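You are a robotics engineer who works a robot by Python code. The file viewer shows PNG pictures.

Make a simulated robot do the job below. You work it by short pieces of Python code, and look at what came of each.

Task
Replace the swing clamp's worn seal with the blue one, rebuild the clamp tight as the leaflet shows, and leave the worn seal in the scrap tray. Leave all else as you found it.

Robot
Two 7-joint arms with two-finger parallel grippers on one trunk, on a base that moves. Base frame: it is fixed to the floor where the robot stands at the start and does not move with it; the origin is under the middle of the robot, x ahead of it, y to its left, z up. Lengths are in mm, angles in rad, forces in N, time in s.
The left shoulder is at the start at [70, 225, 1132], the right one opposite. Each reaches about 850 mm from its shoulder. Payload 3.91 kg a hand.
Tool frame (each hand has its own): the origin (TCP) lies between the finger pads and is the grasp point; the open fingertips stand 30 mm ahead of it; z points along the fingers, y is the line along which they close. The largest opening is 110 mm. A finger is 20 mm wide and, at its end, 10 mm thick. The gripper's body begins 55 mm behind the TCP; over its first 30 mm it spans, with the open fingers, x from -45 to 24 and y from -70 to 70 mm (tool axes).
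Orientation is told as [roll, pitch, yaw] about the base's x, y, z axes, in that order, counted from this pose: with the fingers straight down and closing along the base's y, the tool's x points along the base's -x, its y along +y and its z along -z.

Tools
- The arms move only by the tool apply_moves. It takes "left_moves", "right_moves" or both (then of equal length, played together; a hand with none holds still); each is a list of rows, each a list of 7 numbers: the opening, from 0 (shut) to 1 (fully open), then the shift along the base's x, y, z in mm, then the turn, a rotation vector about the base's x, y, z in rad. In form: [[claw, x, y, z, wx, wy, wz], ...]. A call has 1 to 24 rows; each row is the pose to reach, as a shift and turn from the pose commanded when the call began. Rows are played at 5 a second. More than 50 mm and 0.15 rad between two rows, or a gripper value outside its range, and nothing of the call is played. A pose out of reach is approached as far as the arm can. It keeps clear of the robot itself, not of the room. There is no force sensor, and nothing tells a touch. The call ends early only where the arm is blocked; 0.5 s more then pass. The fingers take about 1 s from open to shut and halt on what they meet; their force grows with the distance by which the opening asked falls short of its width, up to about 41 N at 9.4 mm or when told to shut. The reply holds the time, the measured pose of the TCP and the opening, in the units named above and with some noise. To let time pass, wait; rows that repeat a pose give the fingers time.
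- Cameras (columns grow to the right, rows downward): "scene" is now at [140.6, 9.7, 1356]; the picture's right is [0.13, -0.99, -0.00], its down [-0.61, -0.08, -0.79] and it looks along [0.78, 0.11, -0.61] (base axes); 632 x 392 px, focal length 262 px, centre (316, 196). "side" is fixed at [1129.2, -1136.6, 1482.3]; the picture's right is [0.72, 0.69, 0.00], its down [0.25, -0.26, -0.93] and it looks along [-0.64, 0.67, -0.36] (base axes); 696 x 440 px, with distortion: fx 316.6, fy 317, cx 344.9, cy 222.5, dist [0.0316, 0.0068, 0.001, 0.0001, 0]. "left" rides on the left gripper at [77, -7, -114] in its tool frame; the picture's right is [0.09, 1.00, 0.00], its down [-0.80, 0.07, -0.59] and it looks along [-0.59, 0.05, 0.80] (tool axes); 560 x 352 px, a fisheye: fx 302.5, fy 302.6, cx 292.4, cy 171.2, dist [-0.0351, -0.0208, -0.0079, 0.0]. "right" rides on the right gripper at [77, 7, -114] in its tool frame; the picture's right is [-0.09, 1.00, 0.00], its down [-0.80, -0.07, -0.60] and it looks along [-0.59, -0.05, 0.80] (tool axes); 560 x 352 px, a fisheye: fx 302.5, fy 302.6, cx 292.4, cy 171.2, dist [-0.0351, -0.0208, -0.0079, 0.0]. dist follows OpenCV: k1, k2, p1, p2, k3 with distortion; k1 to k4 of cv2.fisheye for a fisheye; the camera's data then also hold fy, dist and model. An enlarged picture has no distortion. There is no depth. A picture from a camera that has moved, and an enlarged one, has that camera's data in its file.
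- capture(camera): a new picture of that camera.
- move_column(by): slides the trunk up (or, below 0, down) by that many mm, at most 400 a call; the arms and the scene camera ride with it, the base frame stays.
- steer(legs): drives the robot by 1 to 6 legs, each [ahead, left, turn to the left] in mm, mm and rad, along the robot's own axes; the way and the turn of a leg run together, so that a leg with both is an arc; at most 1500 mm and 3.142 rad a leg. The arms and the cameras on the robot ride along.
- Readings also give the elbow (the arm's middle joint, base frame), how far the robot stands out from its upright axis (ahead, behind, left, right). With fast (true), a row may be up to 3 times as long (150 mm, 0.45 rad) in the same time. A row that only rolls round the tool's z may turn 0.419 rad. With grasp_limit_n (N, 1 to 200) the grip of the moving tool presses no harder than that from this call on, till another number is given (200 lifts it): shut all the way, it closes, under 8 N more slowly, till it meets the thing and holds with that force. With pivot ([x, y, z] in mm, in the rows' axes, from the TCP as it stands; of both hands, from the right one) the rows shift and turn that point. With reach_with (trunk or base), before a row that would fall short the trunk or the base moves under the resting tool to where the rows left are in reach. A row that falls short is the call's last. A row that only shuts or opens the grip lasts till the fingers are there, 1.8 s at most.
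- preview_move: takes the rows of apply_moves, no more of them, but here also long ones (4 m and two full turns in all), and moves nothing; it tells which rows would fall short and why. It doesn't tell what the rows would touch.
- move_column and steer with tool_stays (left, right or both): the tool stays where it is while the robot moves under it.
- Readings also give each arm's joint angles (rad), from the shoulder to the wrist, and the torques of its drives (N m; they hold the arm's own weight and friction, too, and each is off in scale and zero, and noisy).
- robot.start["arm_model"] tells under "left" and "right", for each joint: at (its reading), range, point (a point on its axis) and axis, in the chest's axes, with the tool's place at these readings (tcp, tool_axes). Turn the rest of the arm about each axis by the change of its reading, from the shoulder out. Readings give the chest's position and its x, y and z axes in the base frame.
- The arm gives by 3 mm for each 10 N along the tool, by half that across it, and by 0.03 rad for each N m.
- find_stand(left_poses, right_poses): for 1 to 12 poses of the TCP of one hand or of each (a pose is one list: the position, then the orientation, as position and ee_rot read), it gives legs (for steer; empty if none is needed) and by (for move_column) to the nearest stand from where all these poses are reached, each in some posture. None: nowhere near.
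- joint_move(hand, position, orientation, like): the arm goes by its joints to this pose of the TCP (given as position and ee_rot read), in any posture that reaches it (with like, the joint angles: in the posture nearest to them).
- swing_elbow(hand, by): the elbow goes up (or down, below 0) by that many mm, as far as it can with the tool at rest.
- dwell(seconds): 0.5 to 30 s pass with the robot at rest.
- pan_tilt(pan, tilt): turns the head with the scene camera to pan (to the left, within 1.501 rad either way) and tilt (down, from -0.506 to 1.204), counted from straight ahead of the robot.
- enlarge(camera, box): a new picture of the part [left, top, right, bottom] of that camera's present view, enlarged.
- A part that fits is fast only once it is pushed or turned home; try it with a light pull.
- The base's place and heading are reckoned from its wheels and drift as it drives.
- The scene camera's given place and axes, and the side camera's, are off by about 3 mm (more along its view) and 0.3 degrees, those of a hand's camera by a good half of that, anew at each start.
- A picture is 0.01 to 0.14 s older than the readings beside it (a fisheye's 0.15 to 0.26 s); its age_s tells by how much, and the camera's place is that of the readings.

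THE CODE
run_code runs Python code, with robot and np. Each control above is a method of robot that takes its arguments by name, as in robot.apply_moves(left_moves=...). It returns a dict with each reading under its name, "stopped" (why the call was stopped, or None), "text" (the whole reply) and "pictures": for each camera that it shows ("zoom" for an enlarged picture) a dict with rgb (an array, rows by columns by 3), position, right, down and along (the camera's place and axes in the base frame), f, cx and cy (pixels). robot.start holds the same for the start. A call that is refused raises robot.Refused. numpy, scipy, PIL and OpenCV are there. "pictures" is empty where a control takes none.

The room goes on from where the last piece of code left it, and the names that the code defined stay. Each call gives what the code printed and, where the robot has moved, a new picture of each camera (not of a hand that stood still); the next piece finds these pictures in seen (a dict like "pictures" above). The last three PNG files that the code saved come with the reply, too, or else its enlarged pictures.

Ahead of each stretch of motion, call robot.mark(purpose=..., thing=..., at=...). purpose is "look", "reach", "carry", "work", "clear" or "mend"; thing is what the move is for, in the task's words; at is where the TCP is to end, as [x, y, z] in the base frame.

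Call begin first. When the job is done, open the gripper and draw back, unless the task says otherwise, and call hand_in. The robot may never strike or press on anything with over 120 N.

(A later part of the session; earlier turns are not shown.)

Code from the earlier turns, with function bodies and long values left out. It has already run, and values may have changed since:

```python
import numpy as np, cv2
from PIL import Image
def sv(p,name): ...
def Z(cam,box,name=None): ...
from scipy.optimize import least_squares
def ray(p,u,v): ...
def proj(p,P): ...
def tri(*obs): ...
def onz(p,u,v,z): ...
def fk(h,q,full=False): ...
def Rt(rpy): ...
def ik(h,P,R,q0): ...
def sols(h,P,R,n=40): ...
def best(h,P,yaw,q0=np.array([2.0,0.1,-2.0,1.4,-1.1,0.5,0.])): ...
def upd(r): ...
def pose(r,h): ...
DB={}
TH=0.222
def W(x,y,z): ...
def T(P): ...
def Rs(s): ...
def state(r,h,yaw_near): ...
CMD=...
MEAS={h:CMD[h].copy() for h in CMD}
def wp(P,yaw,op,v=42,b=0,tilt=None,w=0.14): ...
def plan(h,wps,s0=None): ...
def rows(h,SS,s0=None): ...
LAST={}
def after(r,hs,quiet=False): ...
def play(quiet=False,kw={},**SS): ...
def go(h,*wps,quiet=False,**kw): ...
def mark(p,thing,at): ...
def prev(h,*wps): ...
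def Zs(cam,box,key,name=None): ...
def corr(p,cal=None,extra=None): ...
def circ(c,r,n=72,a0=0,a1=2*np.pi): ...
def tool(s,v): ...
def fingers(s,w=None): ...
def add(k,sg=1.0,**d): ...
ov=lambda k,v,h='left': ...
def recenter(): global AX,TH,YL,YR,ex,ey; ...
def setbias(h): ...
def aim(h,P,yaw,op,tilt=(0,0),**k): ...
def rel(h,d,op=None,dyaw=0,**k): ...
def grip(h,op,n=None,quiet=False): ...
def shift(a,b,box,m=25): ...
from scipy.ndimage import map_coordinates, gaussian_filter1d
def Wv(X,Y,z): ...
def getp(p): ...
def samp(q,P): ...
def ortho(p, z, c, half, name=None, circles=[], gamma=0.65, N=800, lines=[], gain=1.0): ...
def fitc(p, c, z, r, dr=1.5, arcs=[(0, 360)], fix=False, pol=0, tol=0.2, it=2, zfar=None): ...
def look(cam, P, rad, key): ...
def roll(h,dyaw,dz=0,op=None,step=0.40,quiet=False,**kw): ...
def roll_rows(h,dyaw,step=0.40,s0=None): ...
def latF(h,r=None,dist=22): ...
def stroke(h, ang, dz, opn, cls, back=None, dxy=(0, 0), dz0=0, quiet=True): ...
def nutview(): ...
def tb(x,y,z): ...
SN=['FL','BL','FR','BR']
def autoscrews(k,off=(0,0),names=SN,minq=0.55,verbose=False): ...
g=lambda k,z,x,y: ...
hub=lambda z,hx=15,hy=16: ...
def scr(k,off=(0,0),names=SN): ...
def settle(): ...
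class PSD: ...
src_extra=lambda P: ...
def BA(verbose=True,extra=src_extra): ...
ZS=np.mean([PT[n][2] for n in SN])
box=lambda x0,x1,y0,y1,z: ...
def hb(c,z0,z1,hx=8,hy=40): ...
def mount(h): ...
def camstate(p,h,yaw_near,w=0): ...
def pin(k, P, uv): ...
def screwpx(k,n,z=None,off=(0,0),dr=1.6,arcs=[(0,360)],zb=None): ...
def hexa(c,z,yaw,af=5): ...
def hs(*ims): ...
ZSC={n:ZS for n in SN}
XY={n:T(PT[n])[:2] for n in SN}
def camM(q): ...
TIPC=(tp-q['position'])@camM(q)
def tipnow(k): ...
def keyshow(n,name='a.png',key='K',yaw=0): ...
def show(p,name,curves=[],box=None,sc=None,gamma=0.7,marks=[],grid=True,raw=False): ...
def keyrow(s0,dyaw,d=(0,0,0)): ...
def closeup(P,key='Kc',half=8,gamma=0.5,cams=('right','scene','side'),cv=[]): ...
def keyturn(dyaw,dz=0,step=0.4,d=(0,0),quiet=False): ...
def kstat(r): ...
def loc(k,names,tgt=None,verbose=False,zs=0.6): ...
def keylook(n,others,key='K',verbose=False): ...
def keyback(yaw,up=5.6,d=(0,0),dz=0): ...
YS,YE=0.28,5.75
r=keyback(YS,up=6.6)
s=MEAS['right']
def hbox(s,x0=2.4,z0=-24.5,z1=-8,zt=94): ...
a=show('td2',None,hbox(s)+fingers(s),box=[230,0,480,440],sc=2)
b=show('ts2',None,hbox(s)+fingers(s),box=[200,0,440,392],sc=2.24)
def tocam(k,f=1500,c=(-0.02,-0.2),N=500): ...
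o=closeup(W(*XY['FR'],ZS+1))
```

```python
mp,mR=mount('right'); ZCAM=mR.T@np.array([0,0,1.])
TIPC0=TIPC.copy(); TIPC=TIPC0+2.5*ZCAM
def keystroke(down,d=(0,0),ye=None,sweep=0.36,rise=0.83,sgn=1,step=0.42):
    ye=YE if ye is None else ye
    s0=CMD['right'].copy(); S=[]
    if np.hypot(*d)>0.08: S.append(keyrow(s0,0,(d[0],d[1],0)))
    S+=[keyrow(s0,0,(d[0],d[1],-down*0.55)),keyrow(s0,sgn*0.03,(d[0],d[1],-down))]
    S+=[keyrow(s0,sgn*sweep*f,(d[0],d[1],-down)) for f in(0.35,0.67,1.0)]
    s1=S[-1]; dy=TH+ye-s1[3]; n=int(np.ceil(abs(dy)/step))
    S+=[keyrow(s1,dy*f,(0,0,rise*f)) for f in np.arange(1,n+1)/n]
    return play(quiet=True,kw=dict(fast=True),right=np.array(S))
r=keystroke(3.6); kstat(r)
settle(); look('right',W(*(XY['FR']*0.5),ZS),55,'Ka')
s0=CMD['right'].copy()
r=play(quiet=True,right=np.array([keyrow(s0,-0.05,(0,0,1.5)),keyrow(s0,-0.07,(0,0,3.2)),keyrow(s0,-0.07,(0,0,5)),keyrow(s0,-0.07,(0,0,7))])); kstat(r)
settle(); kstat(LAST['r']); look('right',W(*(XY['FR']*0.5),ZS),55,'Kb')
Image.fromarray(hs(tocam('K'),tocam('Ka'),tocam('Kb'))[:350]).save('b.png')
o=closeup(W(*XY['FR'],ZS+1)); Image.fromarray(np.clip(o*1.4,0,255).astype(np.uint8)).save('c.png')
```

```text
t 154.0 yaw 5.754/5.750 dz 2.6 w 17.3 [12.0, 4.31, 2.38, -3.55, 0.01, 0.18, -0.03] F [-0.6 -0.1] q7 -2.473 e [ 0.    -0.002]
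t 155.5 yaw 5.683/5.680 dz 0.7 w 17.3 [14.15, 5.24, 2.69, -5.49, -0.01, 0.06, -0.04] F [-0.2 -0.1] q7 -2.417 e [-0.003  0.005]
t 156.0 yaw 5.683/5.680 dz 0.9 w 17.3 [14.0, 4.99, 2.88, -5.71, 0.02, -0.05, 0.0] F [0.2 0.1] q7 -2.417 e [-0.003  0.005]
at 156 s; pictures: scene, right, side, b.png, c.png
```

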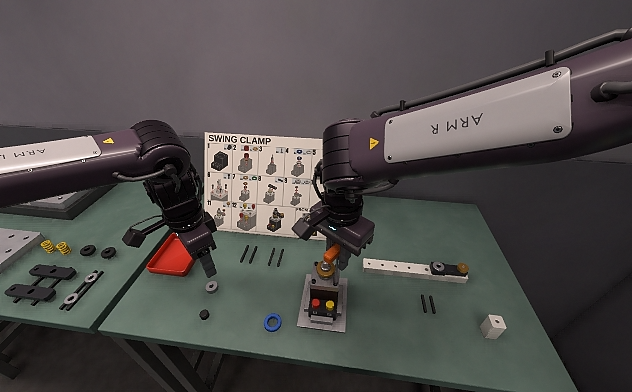

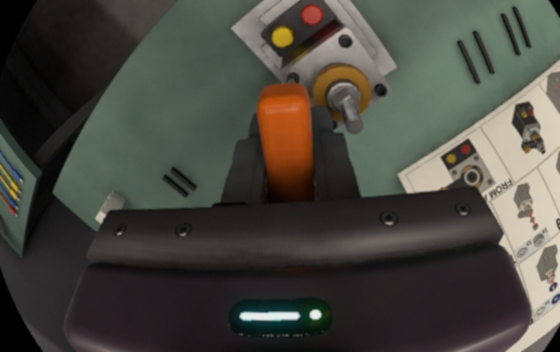

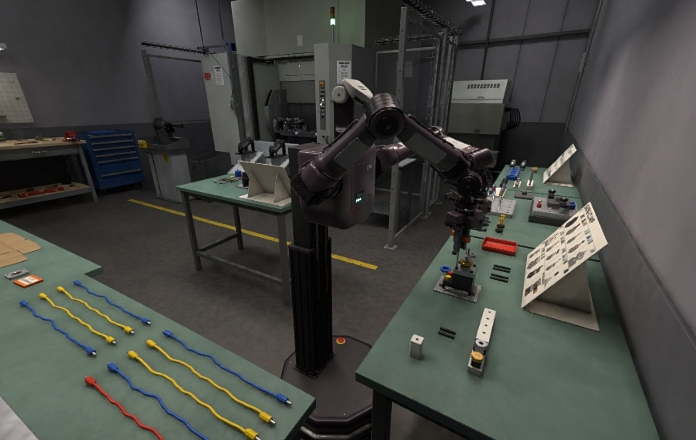

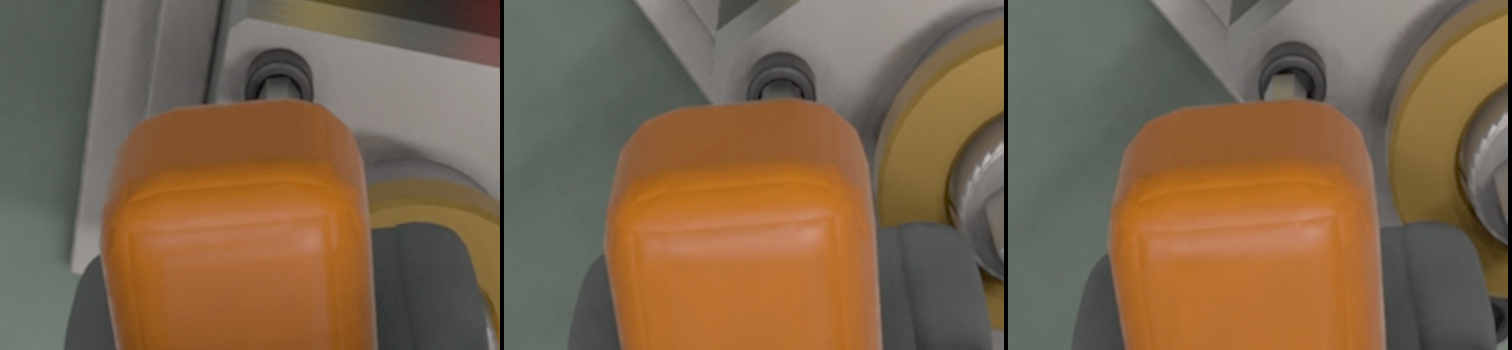

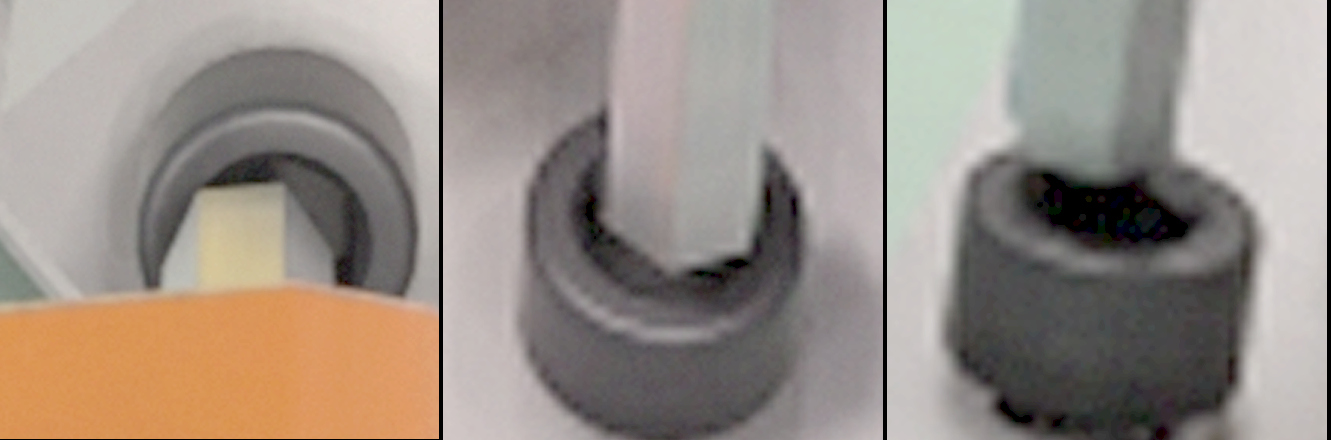

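```python
ZSC['FR']=ZS+0.72+0.83
HREF=tocam('Kb')
def handle_shift(k):
    a=tocam(k).astype(np.float32); b=HREF.astype(np.float32)
    def edge(im):
        m=np.clip((im[...,0]-im[...,2]-20)/40,0,1)[60:200,190:290]; return 200-m.sum(0).mean()
    return edge(a)-edge(b)
def keyroll(yaw,d=(0,0,0),step=0.42):
    s2=CMD['right'].copy(); dy=TH+yaw-s2[3]; n=int(np.ceil(abs(dy)/step))
    return np.array([keyrow(s2,dy*f,(d[0]*f,d[1]*f,d[2]*f**3)) for f in np.arange(1,n+1)/n])
r=play(quiet=True,kw=dict(fast=True),right=keyroll(YS,(0,0.3,0))); kstat(r)
d=keylook('FR',['FL'],verbose=True); keyshow('FR',yaw=YS-np.pi/6); print(handle_shift('K'),handle_shift('K1'))
```

```text
t 159.1 yaw 0.280/0.280 dz 0.4 w 17.3 [14.75, 2.66, 5.18, -4.08, -0.05, 0.03, -0.02] F [-0.1 -0.1] q7 2.676 e [-0.005  0.004]
FL [-23.825  24.834   4.83    0.983]
FR [-23.778 -23.369   4.83    1.   ]
  tip-socket FR [1.03 0.32 2.35] screws 2 cost 1.0 E [ 0.1 -0.6 -0.6]
0.41423035 21.51149
at 160 s; pictures: scene, right, side, a.png
```

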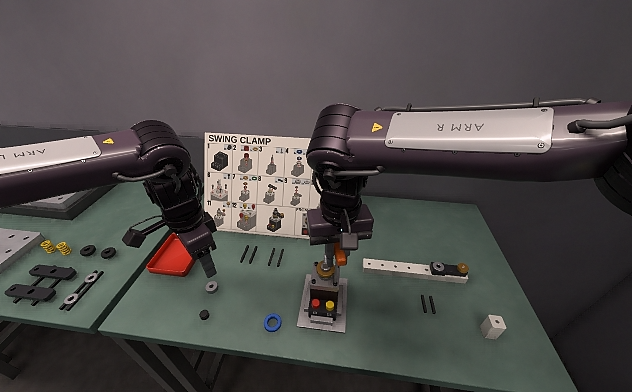

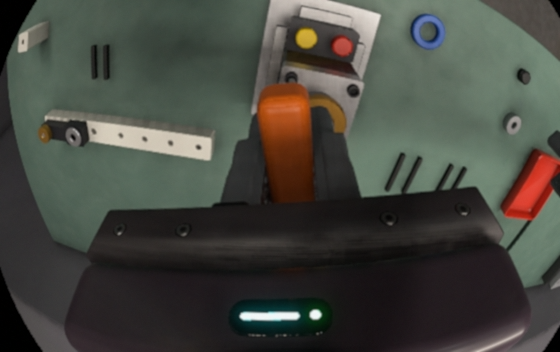

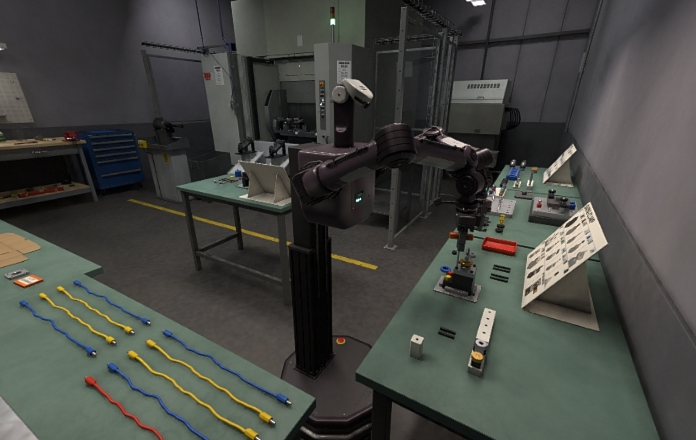

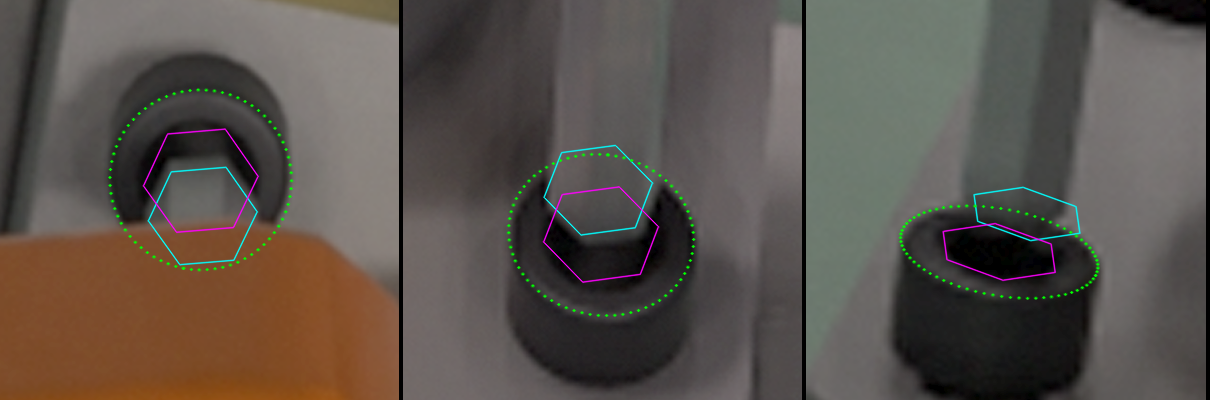

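```python
TIPC=TIPC+[-0.12,-0.72,0]; EOFF=np.array([2.9,-0.6,0])
t=tipnow('K'); d=np.r_[t[:2]-XY['FR'],t[2]-ZSC['FR']]; print(d)
def liftrows(sgn=1,up=7):
    s0=CMD['right'].copy(); return np.array([keyrow(s0,-sgn*a,(0,0,z)) for a,z in[(0.05,1.5),(0.07,3.2),(0.07,5),(0.07,up),(0.07,up+0.5)]])
def lift_and_back(yaw,sgn=1,d=(0,0,-0.5),up=7):
    L=liftrows(sgn,up); c=CMD['right'].copy(); CMD['right']=L[-1].copy(); B=keyroll(yaw,d); CMD['right']=c
    return play(quiet=True,kw=dict(fast=True),right=np.vstack([L,B]))
def headview(n,z=None,cams=('side',),half=9):
    z=ZSC[n] if z is None else z; P=W(*XY[n],ZS); ims=[]
    for cam in cams:
        look(cam,P,20,'hv'); q=getp('hv'); uv=proj(q,P)[0]; h=half*q['f']/np.linalg.norm(P-q['position'])
        ims.append(show('hv',None,[circ(W(*XY[n],z),4.9),circ(W(*XY[n],z-6),4.9)],box=[uv[0]-h,uv[1]-h,uv[0]+h,uv[1]+h],sc=150/h,grid=False,gamma=0.5))
    return hs(*ims)
NS={'FR':2}; ims=[]
for i in range(2):
    r=keystroke(d[2]+4.6,-d[:2]); kstat(r); ZSC['FR']+=0.83; NS['FR']+=1
    r=lift_and_back(YS); d=keylook('FR',['FL']); print('  handle',handle_shift('K')); ims.append(headview('FR',cams=('side','scene')))
    if abs(handle_shift('K'))>2.5: break
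Image.fromarray(hs(*ims)).save('b.png'); keyshow('FR',yaw=YS-np.pi/6); print(ZSC['FR']-ZS)
```

```text
[0.49  0.09  1.934]
t 163.8 yaw 5.753/5.750 dz 1.5 w 17.3 [12.42, 3.43, 2.8, -4.39, 0.19, 0.52, -0.05] F [-1.9  0.4] q7 -2.456 e [-0.003 -0.007]
  tip-socket FR [-1.06 -0.01  2.36] screws 2 cost 3.8 E [ 0.4 -1.7 -1.2]
  handle -0.10925293
t 172.5 yaw 5.749/5.750 dz 2.1 w 17.3 [12.47, 3.65, 2.35, -4.26, -0.08, 0.35, -0.02] F [-1.2 -0.5] q7 -2.463 e [ 0.003 -0.004]
  tip-socket FR [1.01 0.01 2.26] screws 2 cost 2.8 E [-0.2 -2.4  0.3]
  handle -0.038253784
3.21000000000015
at 177 s; pictures: scene, side, b.png, a.png
```

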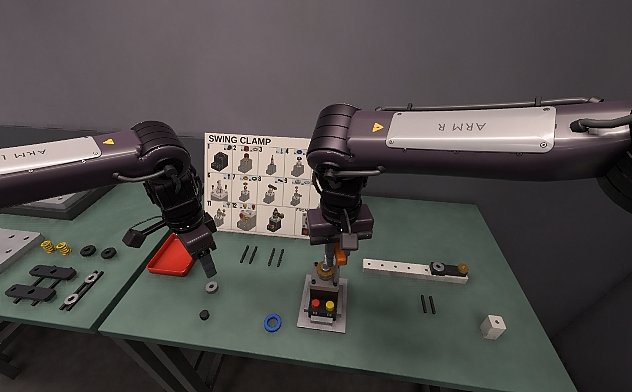

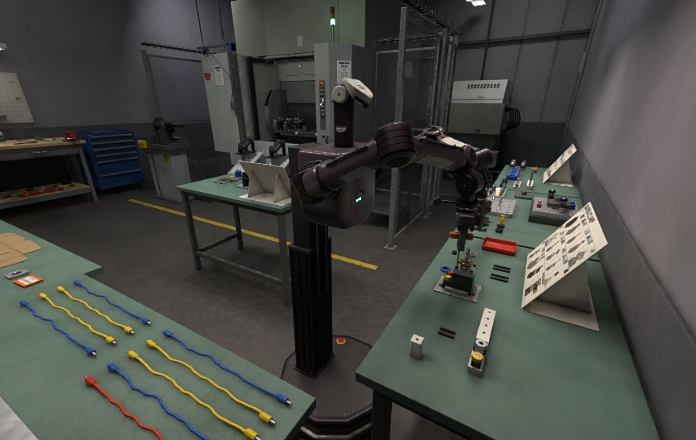

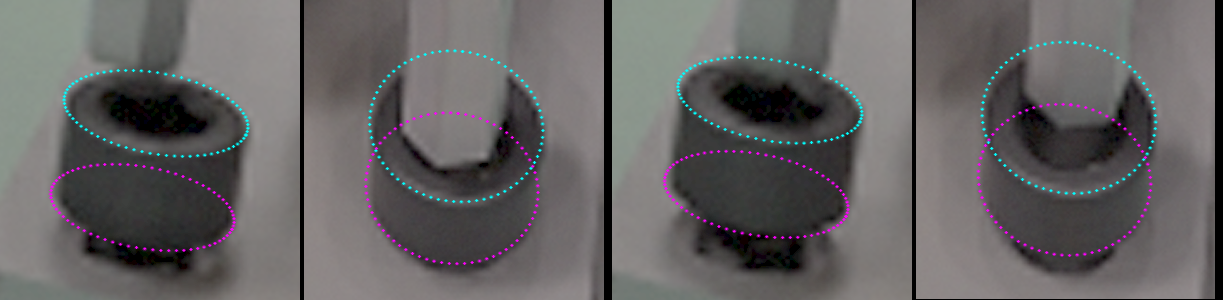

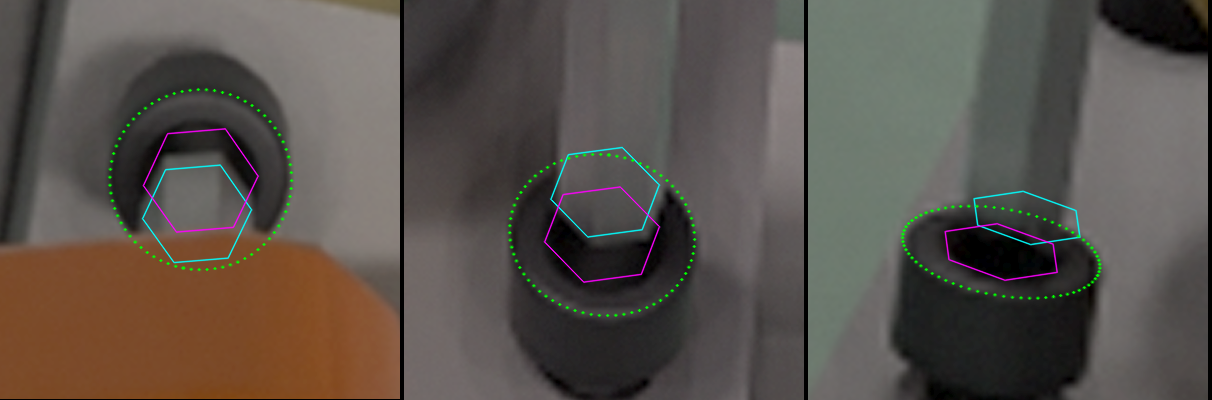

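```python
def tipcrop(k,f=6000,N=420):
    p=DB[k]; c=(0.0,-0.30); u=(np.arange(N)-N/2)/f+c[0]; v=(np.arange(N)-N/2)/f+c[1]; U,V=np.meshgrid(u*p['f']+p['cx']-0.5,v*p['f']+p['cy']-0.5)
    o=np.ascontiguousarray((255*(cv2.remap(p['rgb'],U.astype(np.float32),V.astype(np.float32),cv2.INTER_CUBIC)/255.)**0.55).astype(np.uint8))
    pts=TIPC+np.array([mR.T@np.array([2.887*np.cos(a),2.887*np.sin(a),0]) for a in np.pi/6+np.arange(7)*np.pi/3])
    uv=(pts[:,:2]/pts[:,2:]-c)*f+N/2; cv2.polylines(o,[np.round(uv*16).astype(np.int32)],False,(0,255,255),1,cv2.LINE_AA,4); return o
Image.fromarray(hs(tipcrop('K1'),tipcrop('Kb'),tipcrop('K'))).save('a.png')
```

```text
at 177 s; pictures: a.png
```

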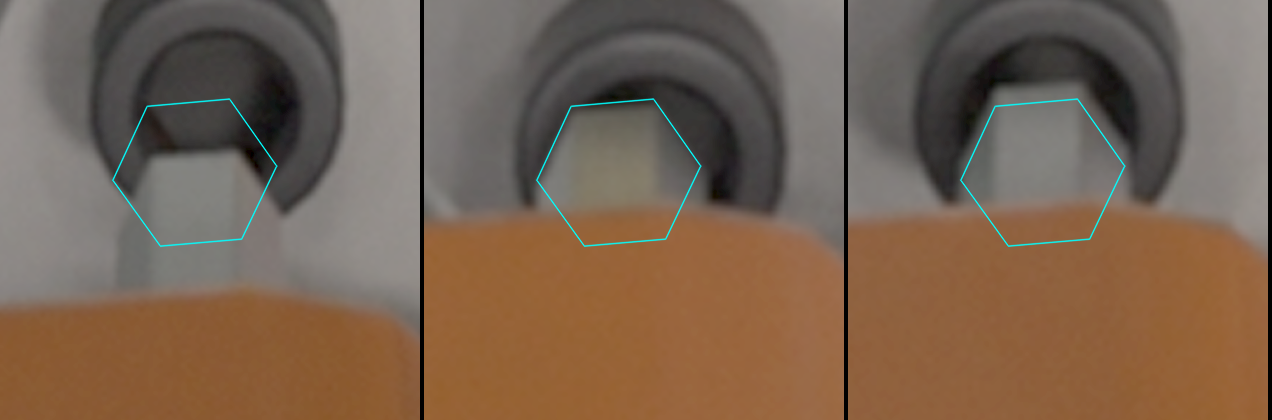

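```python
TIPB=TIPC.copy(); EOFFB=np.array([2.9,-0.6,0]); XCAM=mR.T@np.array([1.,0,0])
def tipupdate(k):
    global TIPC,EOFF
    p=DB[k]; f=6000; N=420; c=(0.0,-0.30); v=(np.arange(N)-N/2)/f+c[1]; u=(np.arange(165,222)-N/2)/f
    U,V=np.meshgrid(u,v); V=V-0.085*(U-u.mean())
    im=cv2.remap(p['rgb'],(U*p['f']+p['cx']-0.5).astype(np.float32),(V*p['f']+p['cy']-0.5).astype(np.float32),cv2.INTER_LINEAR).astype(float).mean(1)
    g=gaussian_filter1d(np.sqrt(im.mean(1)),2.5,order=1); org=np.where((im[:,0]-im[:,2]>45))[0]; hi=(org[0] if len(org) else 200)-12
    cur=TIPC+2.5*XCAM; row0=(cur[1]/cur[2]-c[1])*f+N/2+4
    lo=int(max(5,row0-40)); hi=int(min(hi,row0+40)); j=lo+int(np.argmax(g[lo:hi]))
    if g[j]<0.12: print('  tip edge weak',g[j]); return 0
    b=TIPB+2.5*XCAM; rowb=(b[1]/b[2]-c[1])*f+N/2+4; b2=b+XCAM; per=((b2[1]/b2[2])-(b[1]/b[2]))*f
    dx=(j-rowb)/per; TIPC=TIPB+dx*XCAM; EOFF=EOFFB+[dx,0,0]; return dx
def keylook(n,others,key='K',verbose=False,st=True):
    if st: settle()
    look('right',W(*(XY[n]*0.5),ZS),55,key); m=loc(key,others+[n],n,verbose); dx=tipupdate(key); t=tipnow(key)
    d=np.r_[t[:2]-XY[n],t[2]-ZSC[n]]; print('  tip-socket',n,d.round(2),'screws',m,'cost %.1f'%DB[key].get('cost',-1),'E',DB[key]['E'][:3].round(1),'tipdx %.2f handle %.1f'%(dx,handle_shift(key))); return d
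print(tipupdate('Kb'),tipupdate('K'))
def keystroke(down,d=(0,0),ye=None,sweep=0.36,rise=0.83,sgn=1,step=0.42,drift=(0.7,0)):
    ye=YE if ye is None else ye
    s0=CMD['right'].copy(); S=[]
    if np.hypot(*d)>0.08: S.append(keyrow(s0,0,(d[0],d[1],0)))
    S+=[keyrow(s0,0,(d[0],d[1],-down*0.55)),keyrow(s0,sgn*0.03,(d[0],d[1],-down))]
    S+=[keyrow(s0,sgn*sweep*f,(d[0],d[1],-down)) for f in(0.35,0.67,1.0)]
    s1=S[-1]; dy=TH+ye-s1[3]; n=int(np.ceil(abs(dy)/step))
    S+=[keyrow(s1,dy*f,(drift[0]*min(1,2.5*f),drift[1]*min(1,2.5*f),rise*f)) for f in np.arange(1,n+1)/n]
    return play(quiet=True,kw=dict(fast=True),right=np.array(S))
d=keylook('FR',['FL'],st=False); ims=[]
for i in range(2):
    r=keystroke(d[2]+4.2,-d[:2]); kstat(r); ZSC['FR']+=0.83; NS['FR']+=1
    r=lift_and_back(YS,d=(-0.7,0,-0.7)); d=keylook('FR',['FL']); ims.append(headview('FR',cams=('side','scene')))
    if abs(handle_shift('K'))>4 or d[2]>2.9: break
Image.fromarray(hs(*ims)).save('b.png'); keyshow('FR',yaw=YS-np.pi/6); print(ZSC['FR']-ZS)
```

```text
0.04174779936193178 0.7795828764885931
  tip-socket FR [ 0.29 -0.19  2.19] screws 2 cost 2.7 E [-0.1 -2.4  0.2] tipdx 0.78 handle -0.0
t 181.2 yaw 5.755/5.750 dz -1.0 w 17.3 [13.71, 4.35, 2.37, -5.66, -0.18, 0.07, -0.01] F [-0.2 -0.7] q7 -2.51 e [0.001 0.004]
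  tip-socket FR [-0.25 -0.81  3.41] screws 2 cost 10.9 E [ 0.4 -1.  -1.9] tipdx 1.45 handle -0.6
4.040000000000191
at 186 s; pictures: scene, side, b.png, a.png
```

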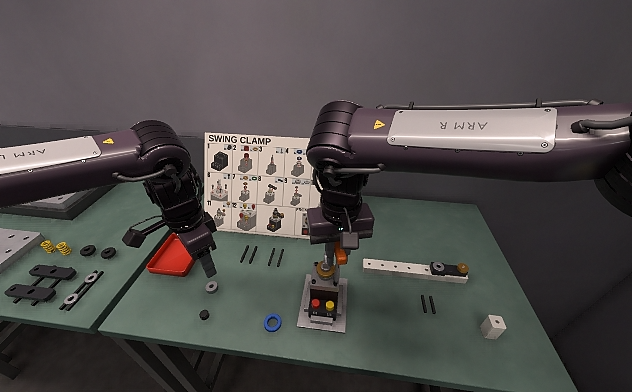

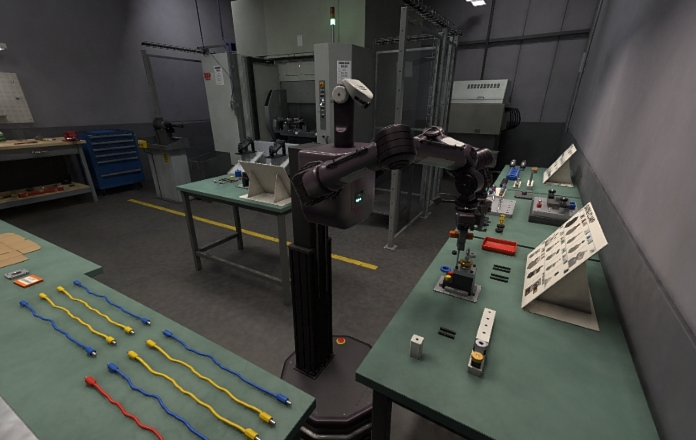

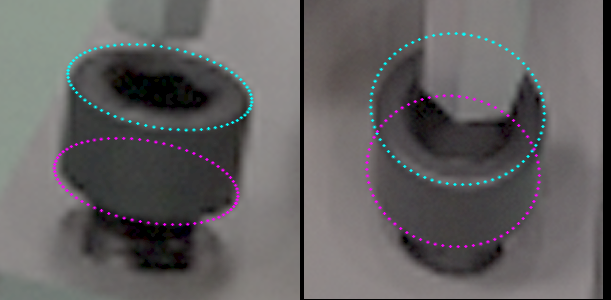

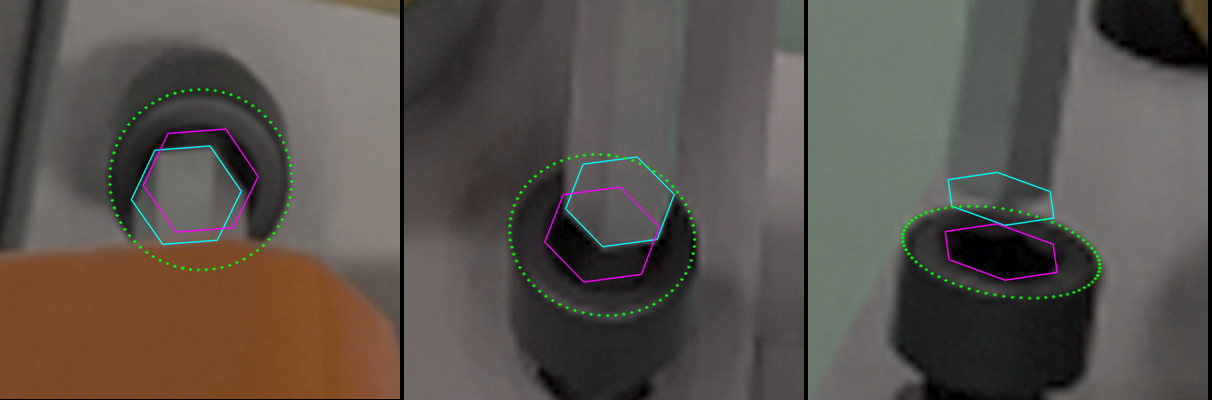

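```python
EOFFB=np.array([2.4,-0.6,0]); print(tipupdate('K'),EOFF)
def keystroke(down,d=(0,0),ye=None,sweep=0.36,rise=0.83,sgn=1,step=0.42,drift=(0.6,0),emin=2.0,stop=False):
    global EOFF
    ye=YE if ye is None else ye
    s0=CMD['right'].copy(); S=[]
    if np.hypot(*d)>0.08: S.append(keyrow(s0,0,(d[0],d[1],0)))
    S+=[keyrow(s0,0,(d[0],d[1],-down*0.55)),keyrow(s0,sgn*0.03,(d[0],d[1],-down))]
    S+=[keyrow(s0,sgn*sweep*f,(d[0],d[1],-down)) for f in(0.35,0.67,1.0)]
    s1=S[-1].copy(); e1=EOFF.copy(); e1[0]=max(emin,EOFF[0]-1.0) if EOFF[0]>emin else EOFF[0]
    s1[:3]+=Rs(s1)@(EOFF-e1); EOFF=e1
    dy=TH+ye-s1[3]; n=int(np.ceil(abs(dy)/step))
    S+=[keyrow(s1,dy*f,(drift[0]*min(1,2.5*f),drift[1]*min(1,2.5*f),rise*f)) for f in np.arange(1,n+1)/n]
    return play(quiet=True,kw=dict(fast=True),right=np.array(S))
r=keystroke(d[2]+4.4,-d[:2]); kstat(r); NS['FR']+=1
r=lift_and_back(YS,d=(-0.6,0,-1.0)); d=keylook('FR',['FL'])
Image.fromarray(headview('FR',cams=('side','scene'))).save('b.png'); keyshow('FR',yaw=YS-np.pi/6); print(ZSC['FR']-ZS)
```

```text
1.4471479462698582 [ 3.847 -0.6    0.   ]
t 190.2 yaw 5.751/5.750 dz 1.7 w 17.3 [12.42, 3.79, 2.75, -5.19, 0.12, 0.13, -0.01] F [-0.5  0.4] q7 -2.491 e [-0.003 -0.003]
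  tip-socket FR [-1.59  0.65  1.74] screws 2 cost 8.5 E [ 0.7 -1.  -1.8] tipdx 1.20 handle -1.1
4.040000000000191
at 195 s; pictures: scene, side, b.png, a.png
```

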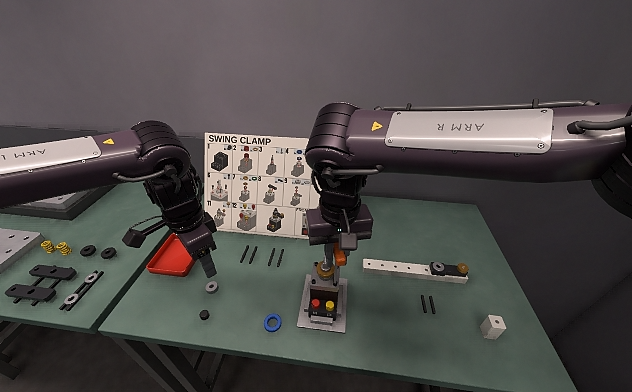

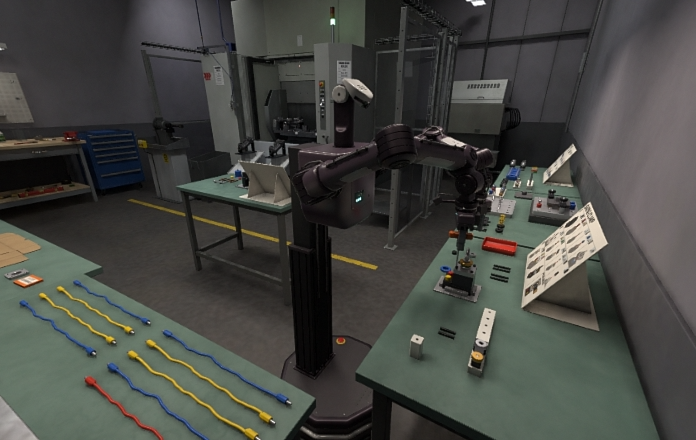

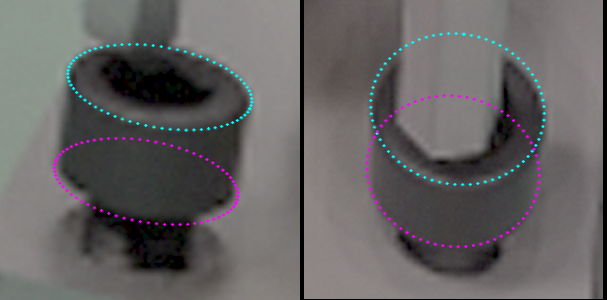

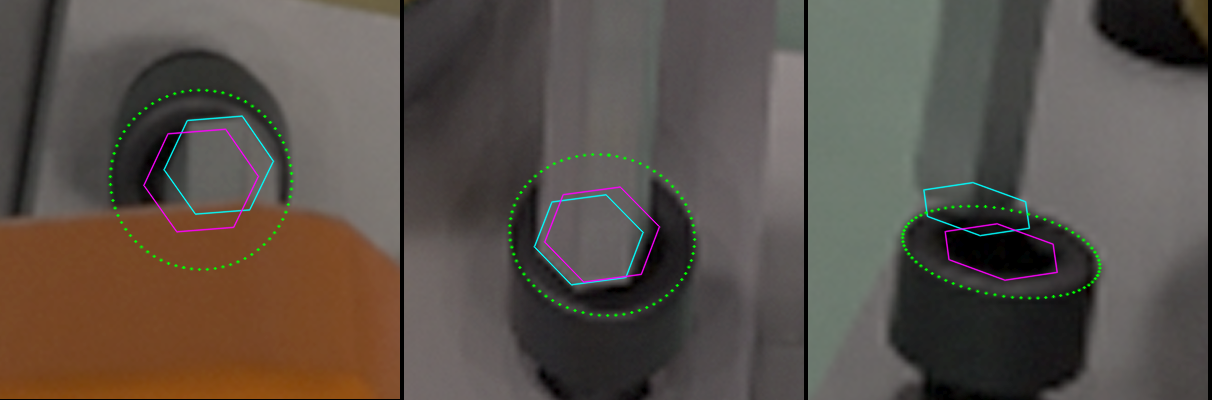

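```python
LZ=CMD['right'][2]-(ZSC['FR']+2.8); print(LZ)
def loc(k,names,tgt=None,verbose=False,zs=0.6,ez0=0,loose=()):
    p=DB[k]; p.pop('E',None); q0=getp(k); obs=[]; cam=T(q0['position'])[:2]
    def arcs(n):
        if n!=tgt: return [(0,360)]
        v=cam-XY[n]; a=np.degrees(np.arctan2(v[1],v[0])); return [(a-115,a+115)]
    best_=None
    for n in names:
        for o in[(0,0),(1.5,0),(-1.5,0),(0,1.5),(0,-1.5),(1.5,1.5),(-1.5,-1.5),(1.5,-1.5),(-1.5,1.5)]:
            c=fitc(k,XY[n]+o,ZSC[n],4.83,dr=1.2,zfar=ZSC[n]-6,pol=1,fix=True,arcs=arcs(n))
            if best_ is None or c[3]>best_[3]: best_=c; off=c[:2]-XY[n]
            if c[3]>0.85: break
        if best_[3]>0.75: break
    for n in names:
        c=fitc(k,XY[n]+off,ZSC[n],4.83,dr=0.9,zfar=ZSC[n]-6,pol=1,fix=True,arcs=arcs(n))
        if verbose: print(n,c)
        if c[3]>0.55: obs.append((W(*XY[n],ZSC[n]),proj(q0,W(c[0],c[1],ZSC[n]))[0],(0.06 if n==tgt else 0.3 if n in loose else 0.12)/c[3]**2*p['f']/230))
        elif n==tgt: print('  target fit poor',c)
    if not obs: print('loc: no screw found'); return 0
    def f(e):
        q=corr(p,None,e); return np.r_[np.concatenate([(proj(q,P)[0]-uv)/s for P,uv,s in obs]),(e-[0,0,ez0,0,0,0])/[1.5,1.5,zs,.0015,.0015,.004]]
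    s=least_squares(f,np.zeros(6),x_scale=[1,1,1,.001,.001,.001]); p['E']=s.x; p['cost']=2*s.cost
    return len(obs)
def keylook(n,others,key='K',verbose=False,st=True):
    if st: settle()
    look('right',W(*(XY[n]*0.5),ZS),55,key); dx=tipupdate(key); ez0=(CMD['right'][2]-LZ)-tipnow(key)[2]
    m=loc(key,others+[n],n,verbose,zs=0.45,ez0=ez0*0.8,loose=[k for k in SN if ZSC[k]>ZS+3.9]); t=tipnow(key)
    d=np.r_[t[:2]-XY[n],t[2]-ZSC[n]]; print('  tip-socket',n,d.round(2),'screws',m,'cost %.1f'%DB[key].get('cost',-1),'E',DB[key]['E'][:3].round(1),'ez0 %.1f tipdx %.2f handle %.1f'%(ez0,dx,handle_shift(key))); return d
d=keylook('FR',['FL'],st=False)
def tonext(a,b,d,yaw=None,bulge=12,hover=2.2):
    s0=CMD['right'].copy(); v=XY[b]-XY[a]-d[:2]; mid=(XY[a]+XY[b])/2; out=mid/max(np.linalg.norm(mid),1e-6); dz=ZSC[b]+hover-(s0[2]-LZ)
    dy=0 if yaw is None else TH+yaw-s0[3]; n=max(7,int(np.ceil(abs(dy)/0.42))); S=[]
    for f in np.arange(1,n+1)/n:
        g=0.5-0.5*np.cos(np.pi*min(1,f*1.1)); xy=v*g+out*bulge*np.sin(np.pi*g)
        S.append(keyrow(s0,dy*f,(xy[0],xy[1],dz*f**2+4*np.sin(np.pi*f))))
    return np.array(S)
mark('work','front left cover screw',CMD['right'][:3]+tb(0,48,-9))
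r=play(quiet=True,right=tonext('FR','FL',d,yaw=0.75))
d=keylook('FL',['FR'],verbose=True); keyshow('FL',yaw=0.75-np.pi/6)
Image.fromarray(headview('FR',cams=('side','scene'))).save('b.png')
```

```text
96.00071627416514
  tip-socket FR [-1.86  0.59  2.44] screws 2 cost 6.5 E [ 0.5 -1.1 -1.1] ez0 -0.8 tipdx 1.20 handle -1.1
FR [-23.577 -23.278   4.83    0.867]
FL [-23.294  25.174   4.83    1.   ]
  tip-socket FL [0.29 0.37 2.03] screws 2 cost 2.5 E [-0.3 -1.2 -0.3] ez0 -0.1 tipdx 1.17 handle -0.6
at 197 s; pictures: scene, right, side, a.png, b.png
```

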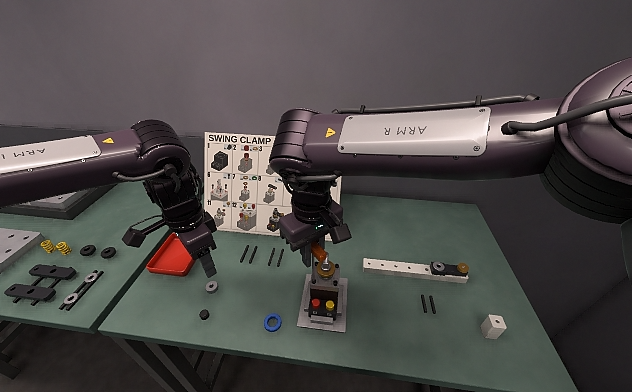

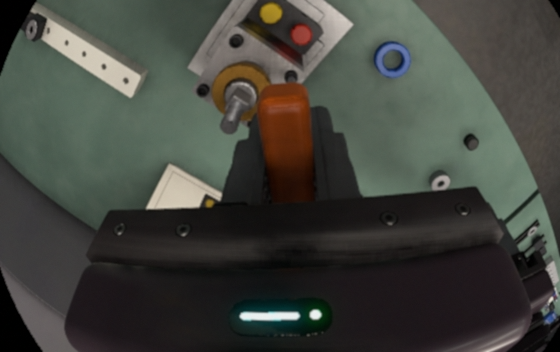

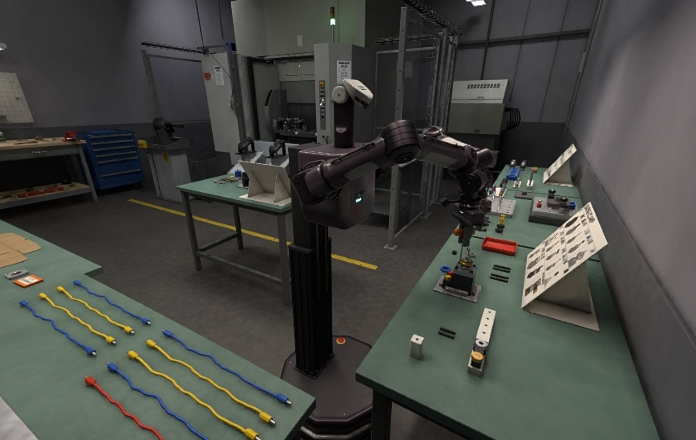

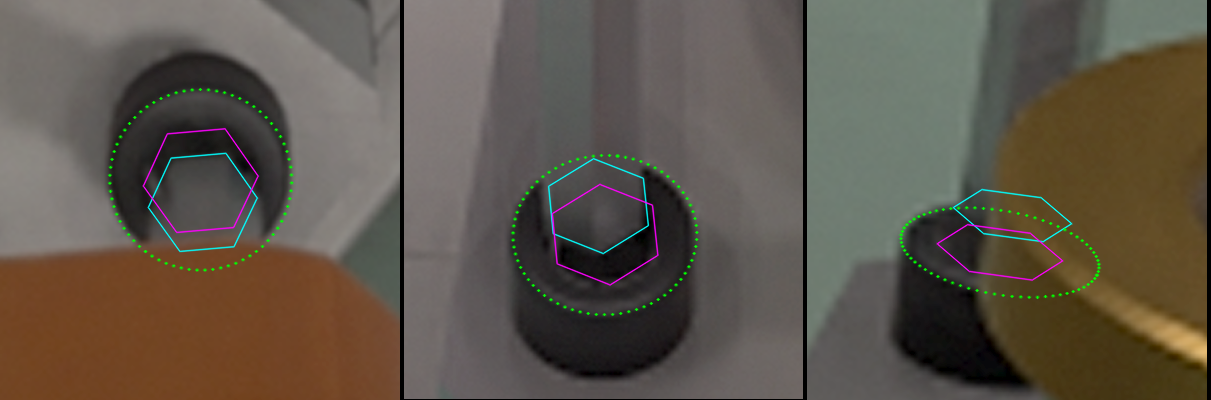

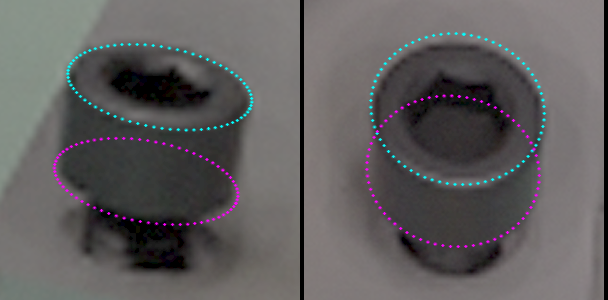

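```python
def zerr():
    p=robot.capture(camera='right')['pictures']['right']; s=camstate(p,'right',CMD['right'][3])
    return ((s[2]-1.3)+MEAS['right'][2])/2-CMD['right'][2]
def unscrew(n,others,d,k=5,first=True,last_ye=6.15,cams=('scene',)):
    ims=[]
    for i in range(k):
        fs=first and i==0; last=i==k-1
        r=keystroke(d[2]+4.3,-d[:2],sweep=0.52 if fs else 0.36,rise=0.72 if fs else 0.83,ye=last_ye if last else YE); kstat(r); ze=zerr(); print('  zerr %.1f'%ze)
        if ze<3.3: ZSC[n]=min(ZS+4.1,ZSC[n]+(0.72 if fs else 0.83)+(0.06 if last else 0))
        else: print('  NOT ENGAGED?')
        if last and ze<3.3:
            r=play(quiet=True,right=liftrows()); ims.append(headview(n,cams=cams)); break
        r=lift_and_back(YS,d=(-0.6,0,-1.8)); d=keylook(n,others); ims.append(headview(n,cams=cams))
        if ze>=3.3 or abs(handle_shift('K'))>5 or np.hypot(*d[:2])>3.5: break
    Image.fromarray(hs(*ims)).save('b.png'); print(n,'up',ZSC[n]-ZS); return d
d=unscrew('FL',['FR'],d)
```

```text
t 200.8 yaw 5.757/5.750 dz 0.7 w 17.3 [12.42, 4.83, 1.89, -4.09, -0.26, 0.22, -0.05] F [-0.6 -1. ] q7 -2.489 e [ 0.003 -0.001]
  zerr 0.7
  tip-socket FL [-2.15 -0.23  1.83] screws 2 cost 2.0 E [ 0.8 -1.8 -1.3] ez0 -1.6 tipdx 1.20 handle -2.1
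t 209.7 yaw 5.755/5.750 dz 1.6 w 17.3 [12.0, 5.07, 2.06, -4.74, -0.01, -0.13, -0.05] F [0.5 0. ] q7 -2.48 e [0.002 0.002]
  zerr 1.2
  tip-socket FL [-0.96 -1.81  1.17] screws 2 cost 2.5 E [-1.  -1.2 -0.9] ez0 -1.0 tipdx 1.10 handle -2.2
t 218.5 yaw 5.748/5.750 dz 1.2 w 17.3 [13.27, 4.99, 2.68, -5.33, 0.28, -0.09, -0.03] F [0.2 1.1] q7 -2.466 e [-0.004 -0.001]
  zerr 1.3
  tip-socket FL [-0.03  0.15  1.56] screws 2 cost 1.0 E [ 0.5 -1.3 -0.7] ez0 -0.9 tipdx 0.92 handle -2.5
t 227.2 yaw 5.750/5.750 dz 1.0 w 17.3 [13.07, 5.12, 2.24, -5.37, 0.12, 0.05, -0.03] F [-0.2  0.4] q7 -2.454 e [-0.003 -0.001]
  zerr 0.9
  tip-socket FL [-0.68  0.03  1.48] screws 2 cost 1.7 E [-0.4 -0.2 -1.6] ez0 -1.9 tipdx 0.81 handle -2.8
t 236.3 yaw 6.151/6.150 dz 1.2 w 17.3 [12.36, 5.63, 2.53, -5.46, 0.18, -0.13, -0.02] F [0.3 0.8] q7 -2.793 e [-0.001  0.002]
  zerr 1.1
FL up 4.100000000000023
at 238 s; pictures: scene, right, side, b.png
```

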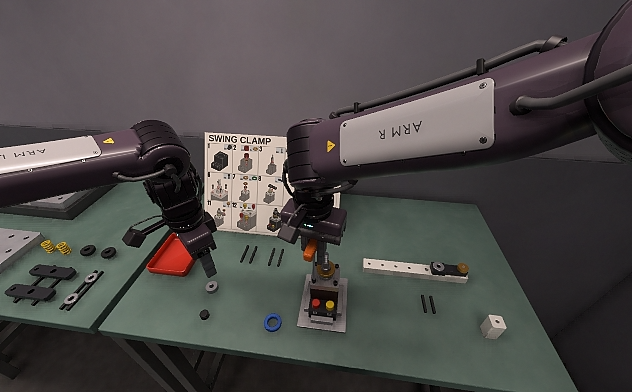

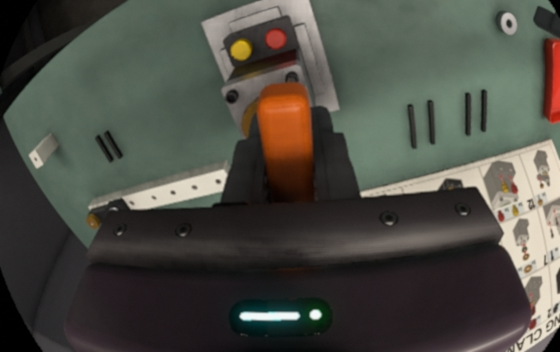

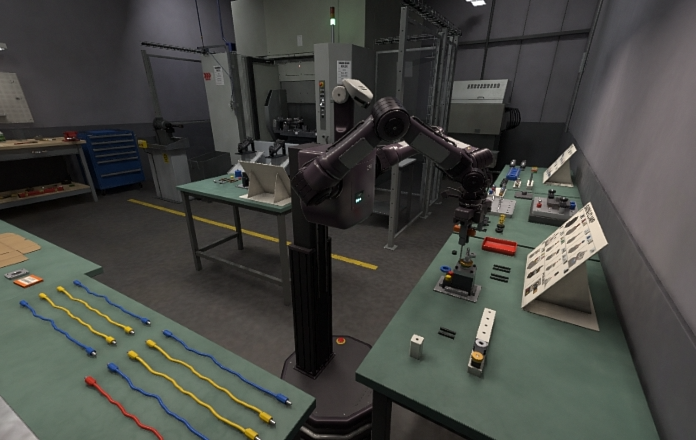

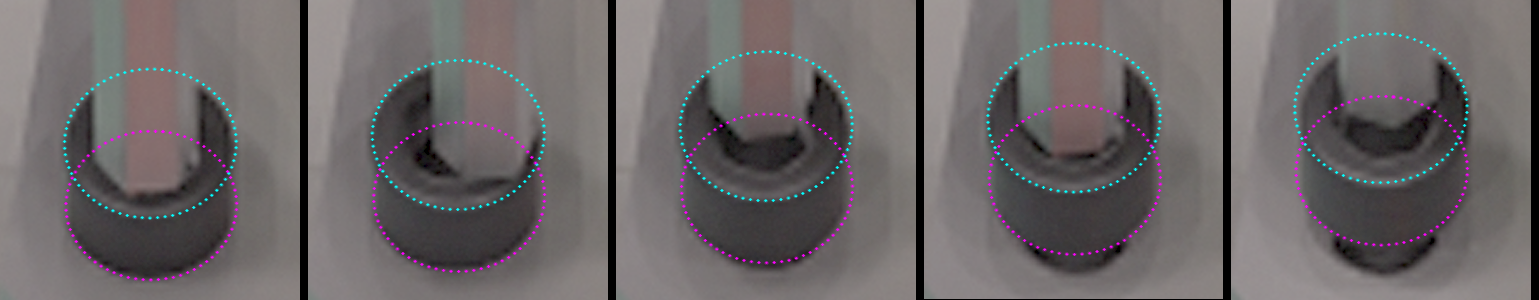

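```python
mark('work','rear left cover screw',CMD['right'][:3]+tb(48,0,-9))
r=play(quiet=True,kw=dict(fast=True),right=tonext('FL','BL',np.array([0.3,0.3,0]),yaw=0.75))
d=keylook('BL',['FL','FR','BR'],verbose=True); keyshow('BL',yaw=0.75-np.pi/6); show('K','b.png',[circ(W(*XY[n],ZSC[n]),4.85) for n in SN]);
```

```text
FL [-22.614  25.147   4.83    0.733]
FR [-22.558 -22.647   4.83    0.492]
BR [ 26.066 -22.76    4.83    1.   ]
BL [26.055 25.73   4.83   0.909]
  tip-socket BL [-0.23 -1.11  1.6 ] screws 3 cost 8.8 E [-1.3 -1.7 -1.3] ez0 -0.7 tipdx 0.99 handle -2.3
at 241 s; pictures: scene, right, side, a.png, b.png
```

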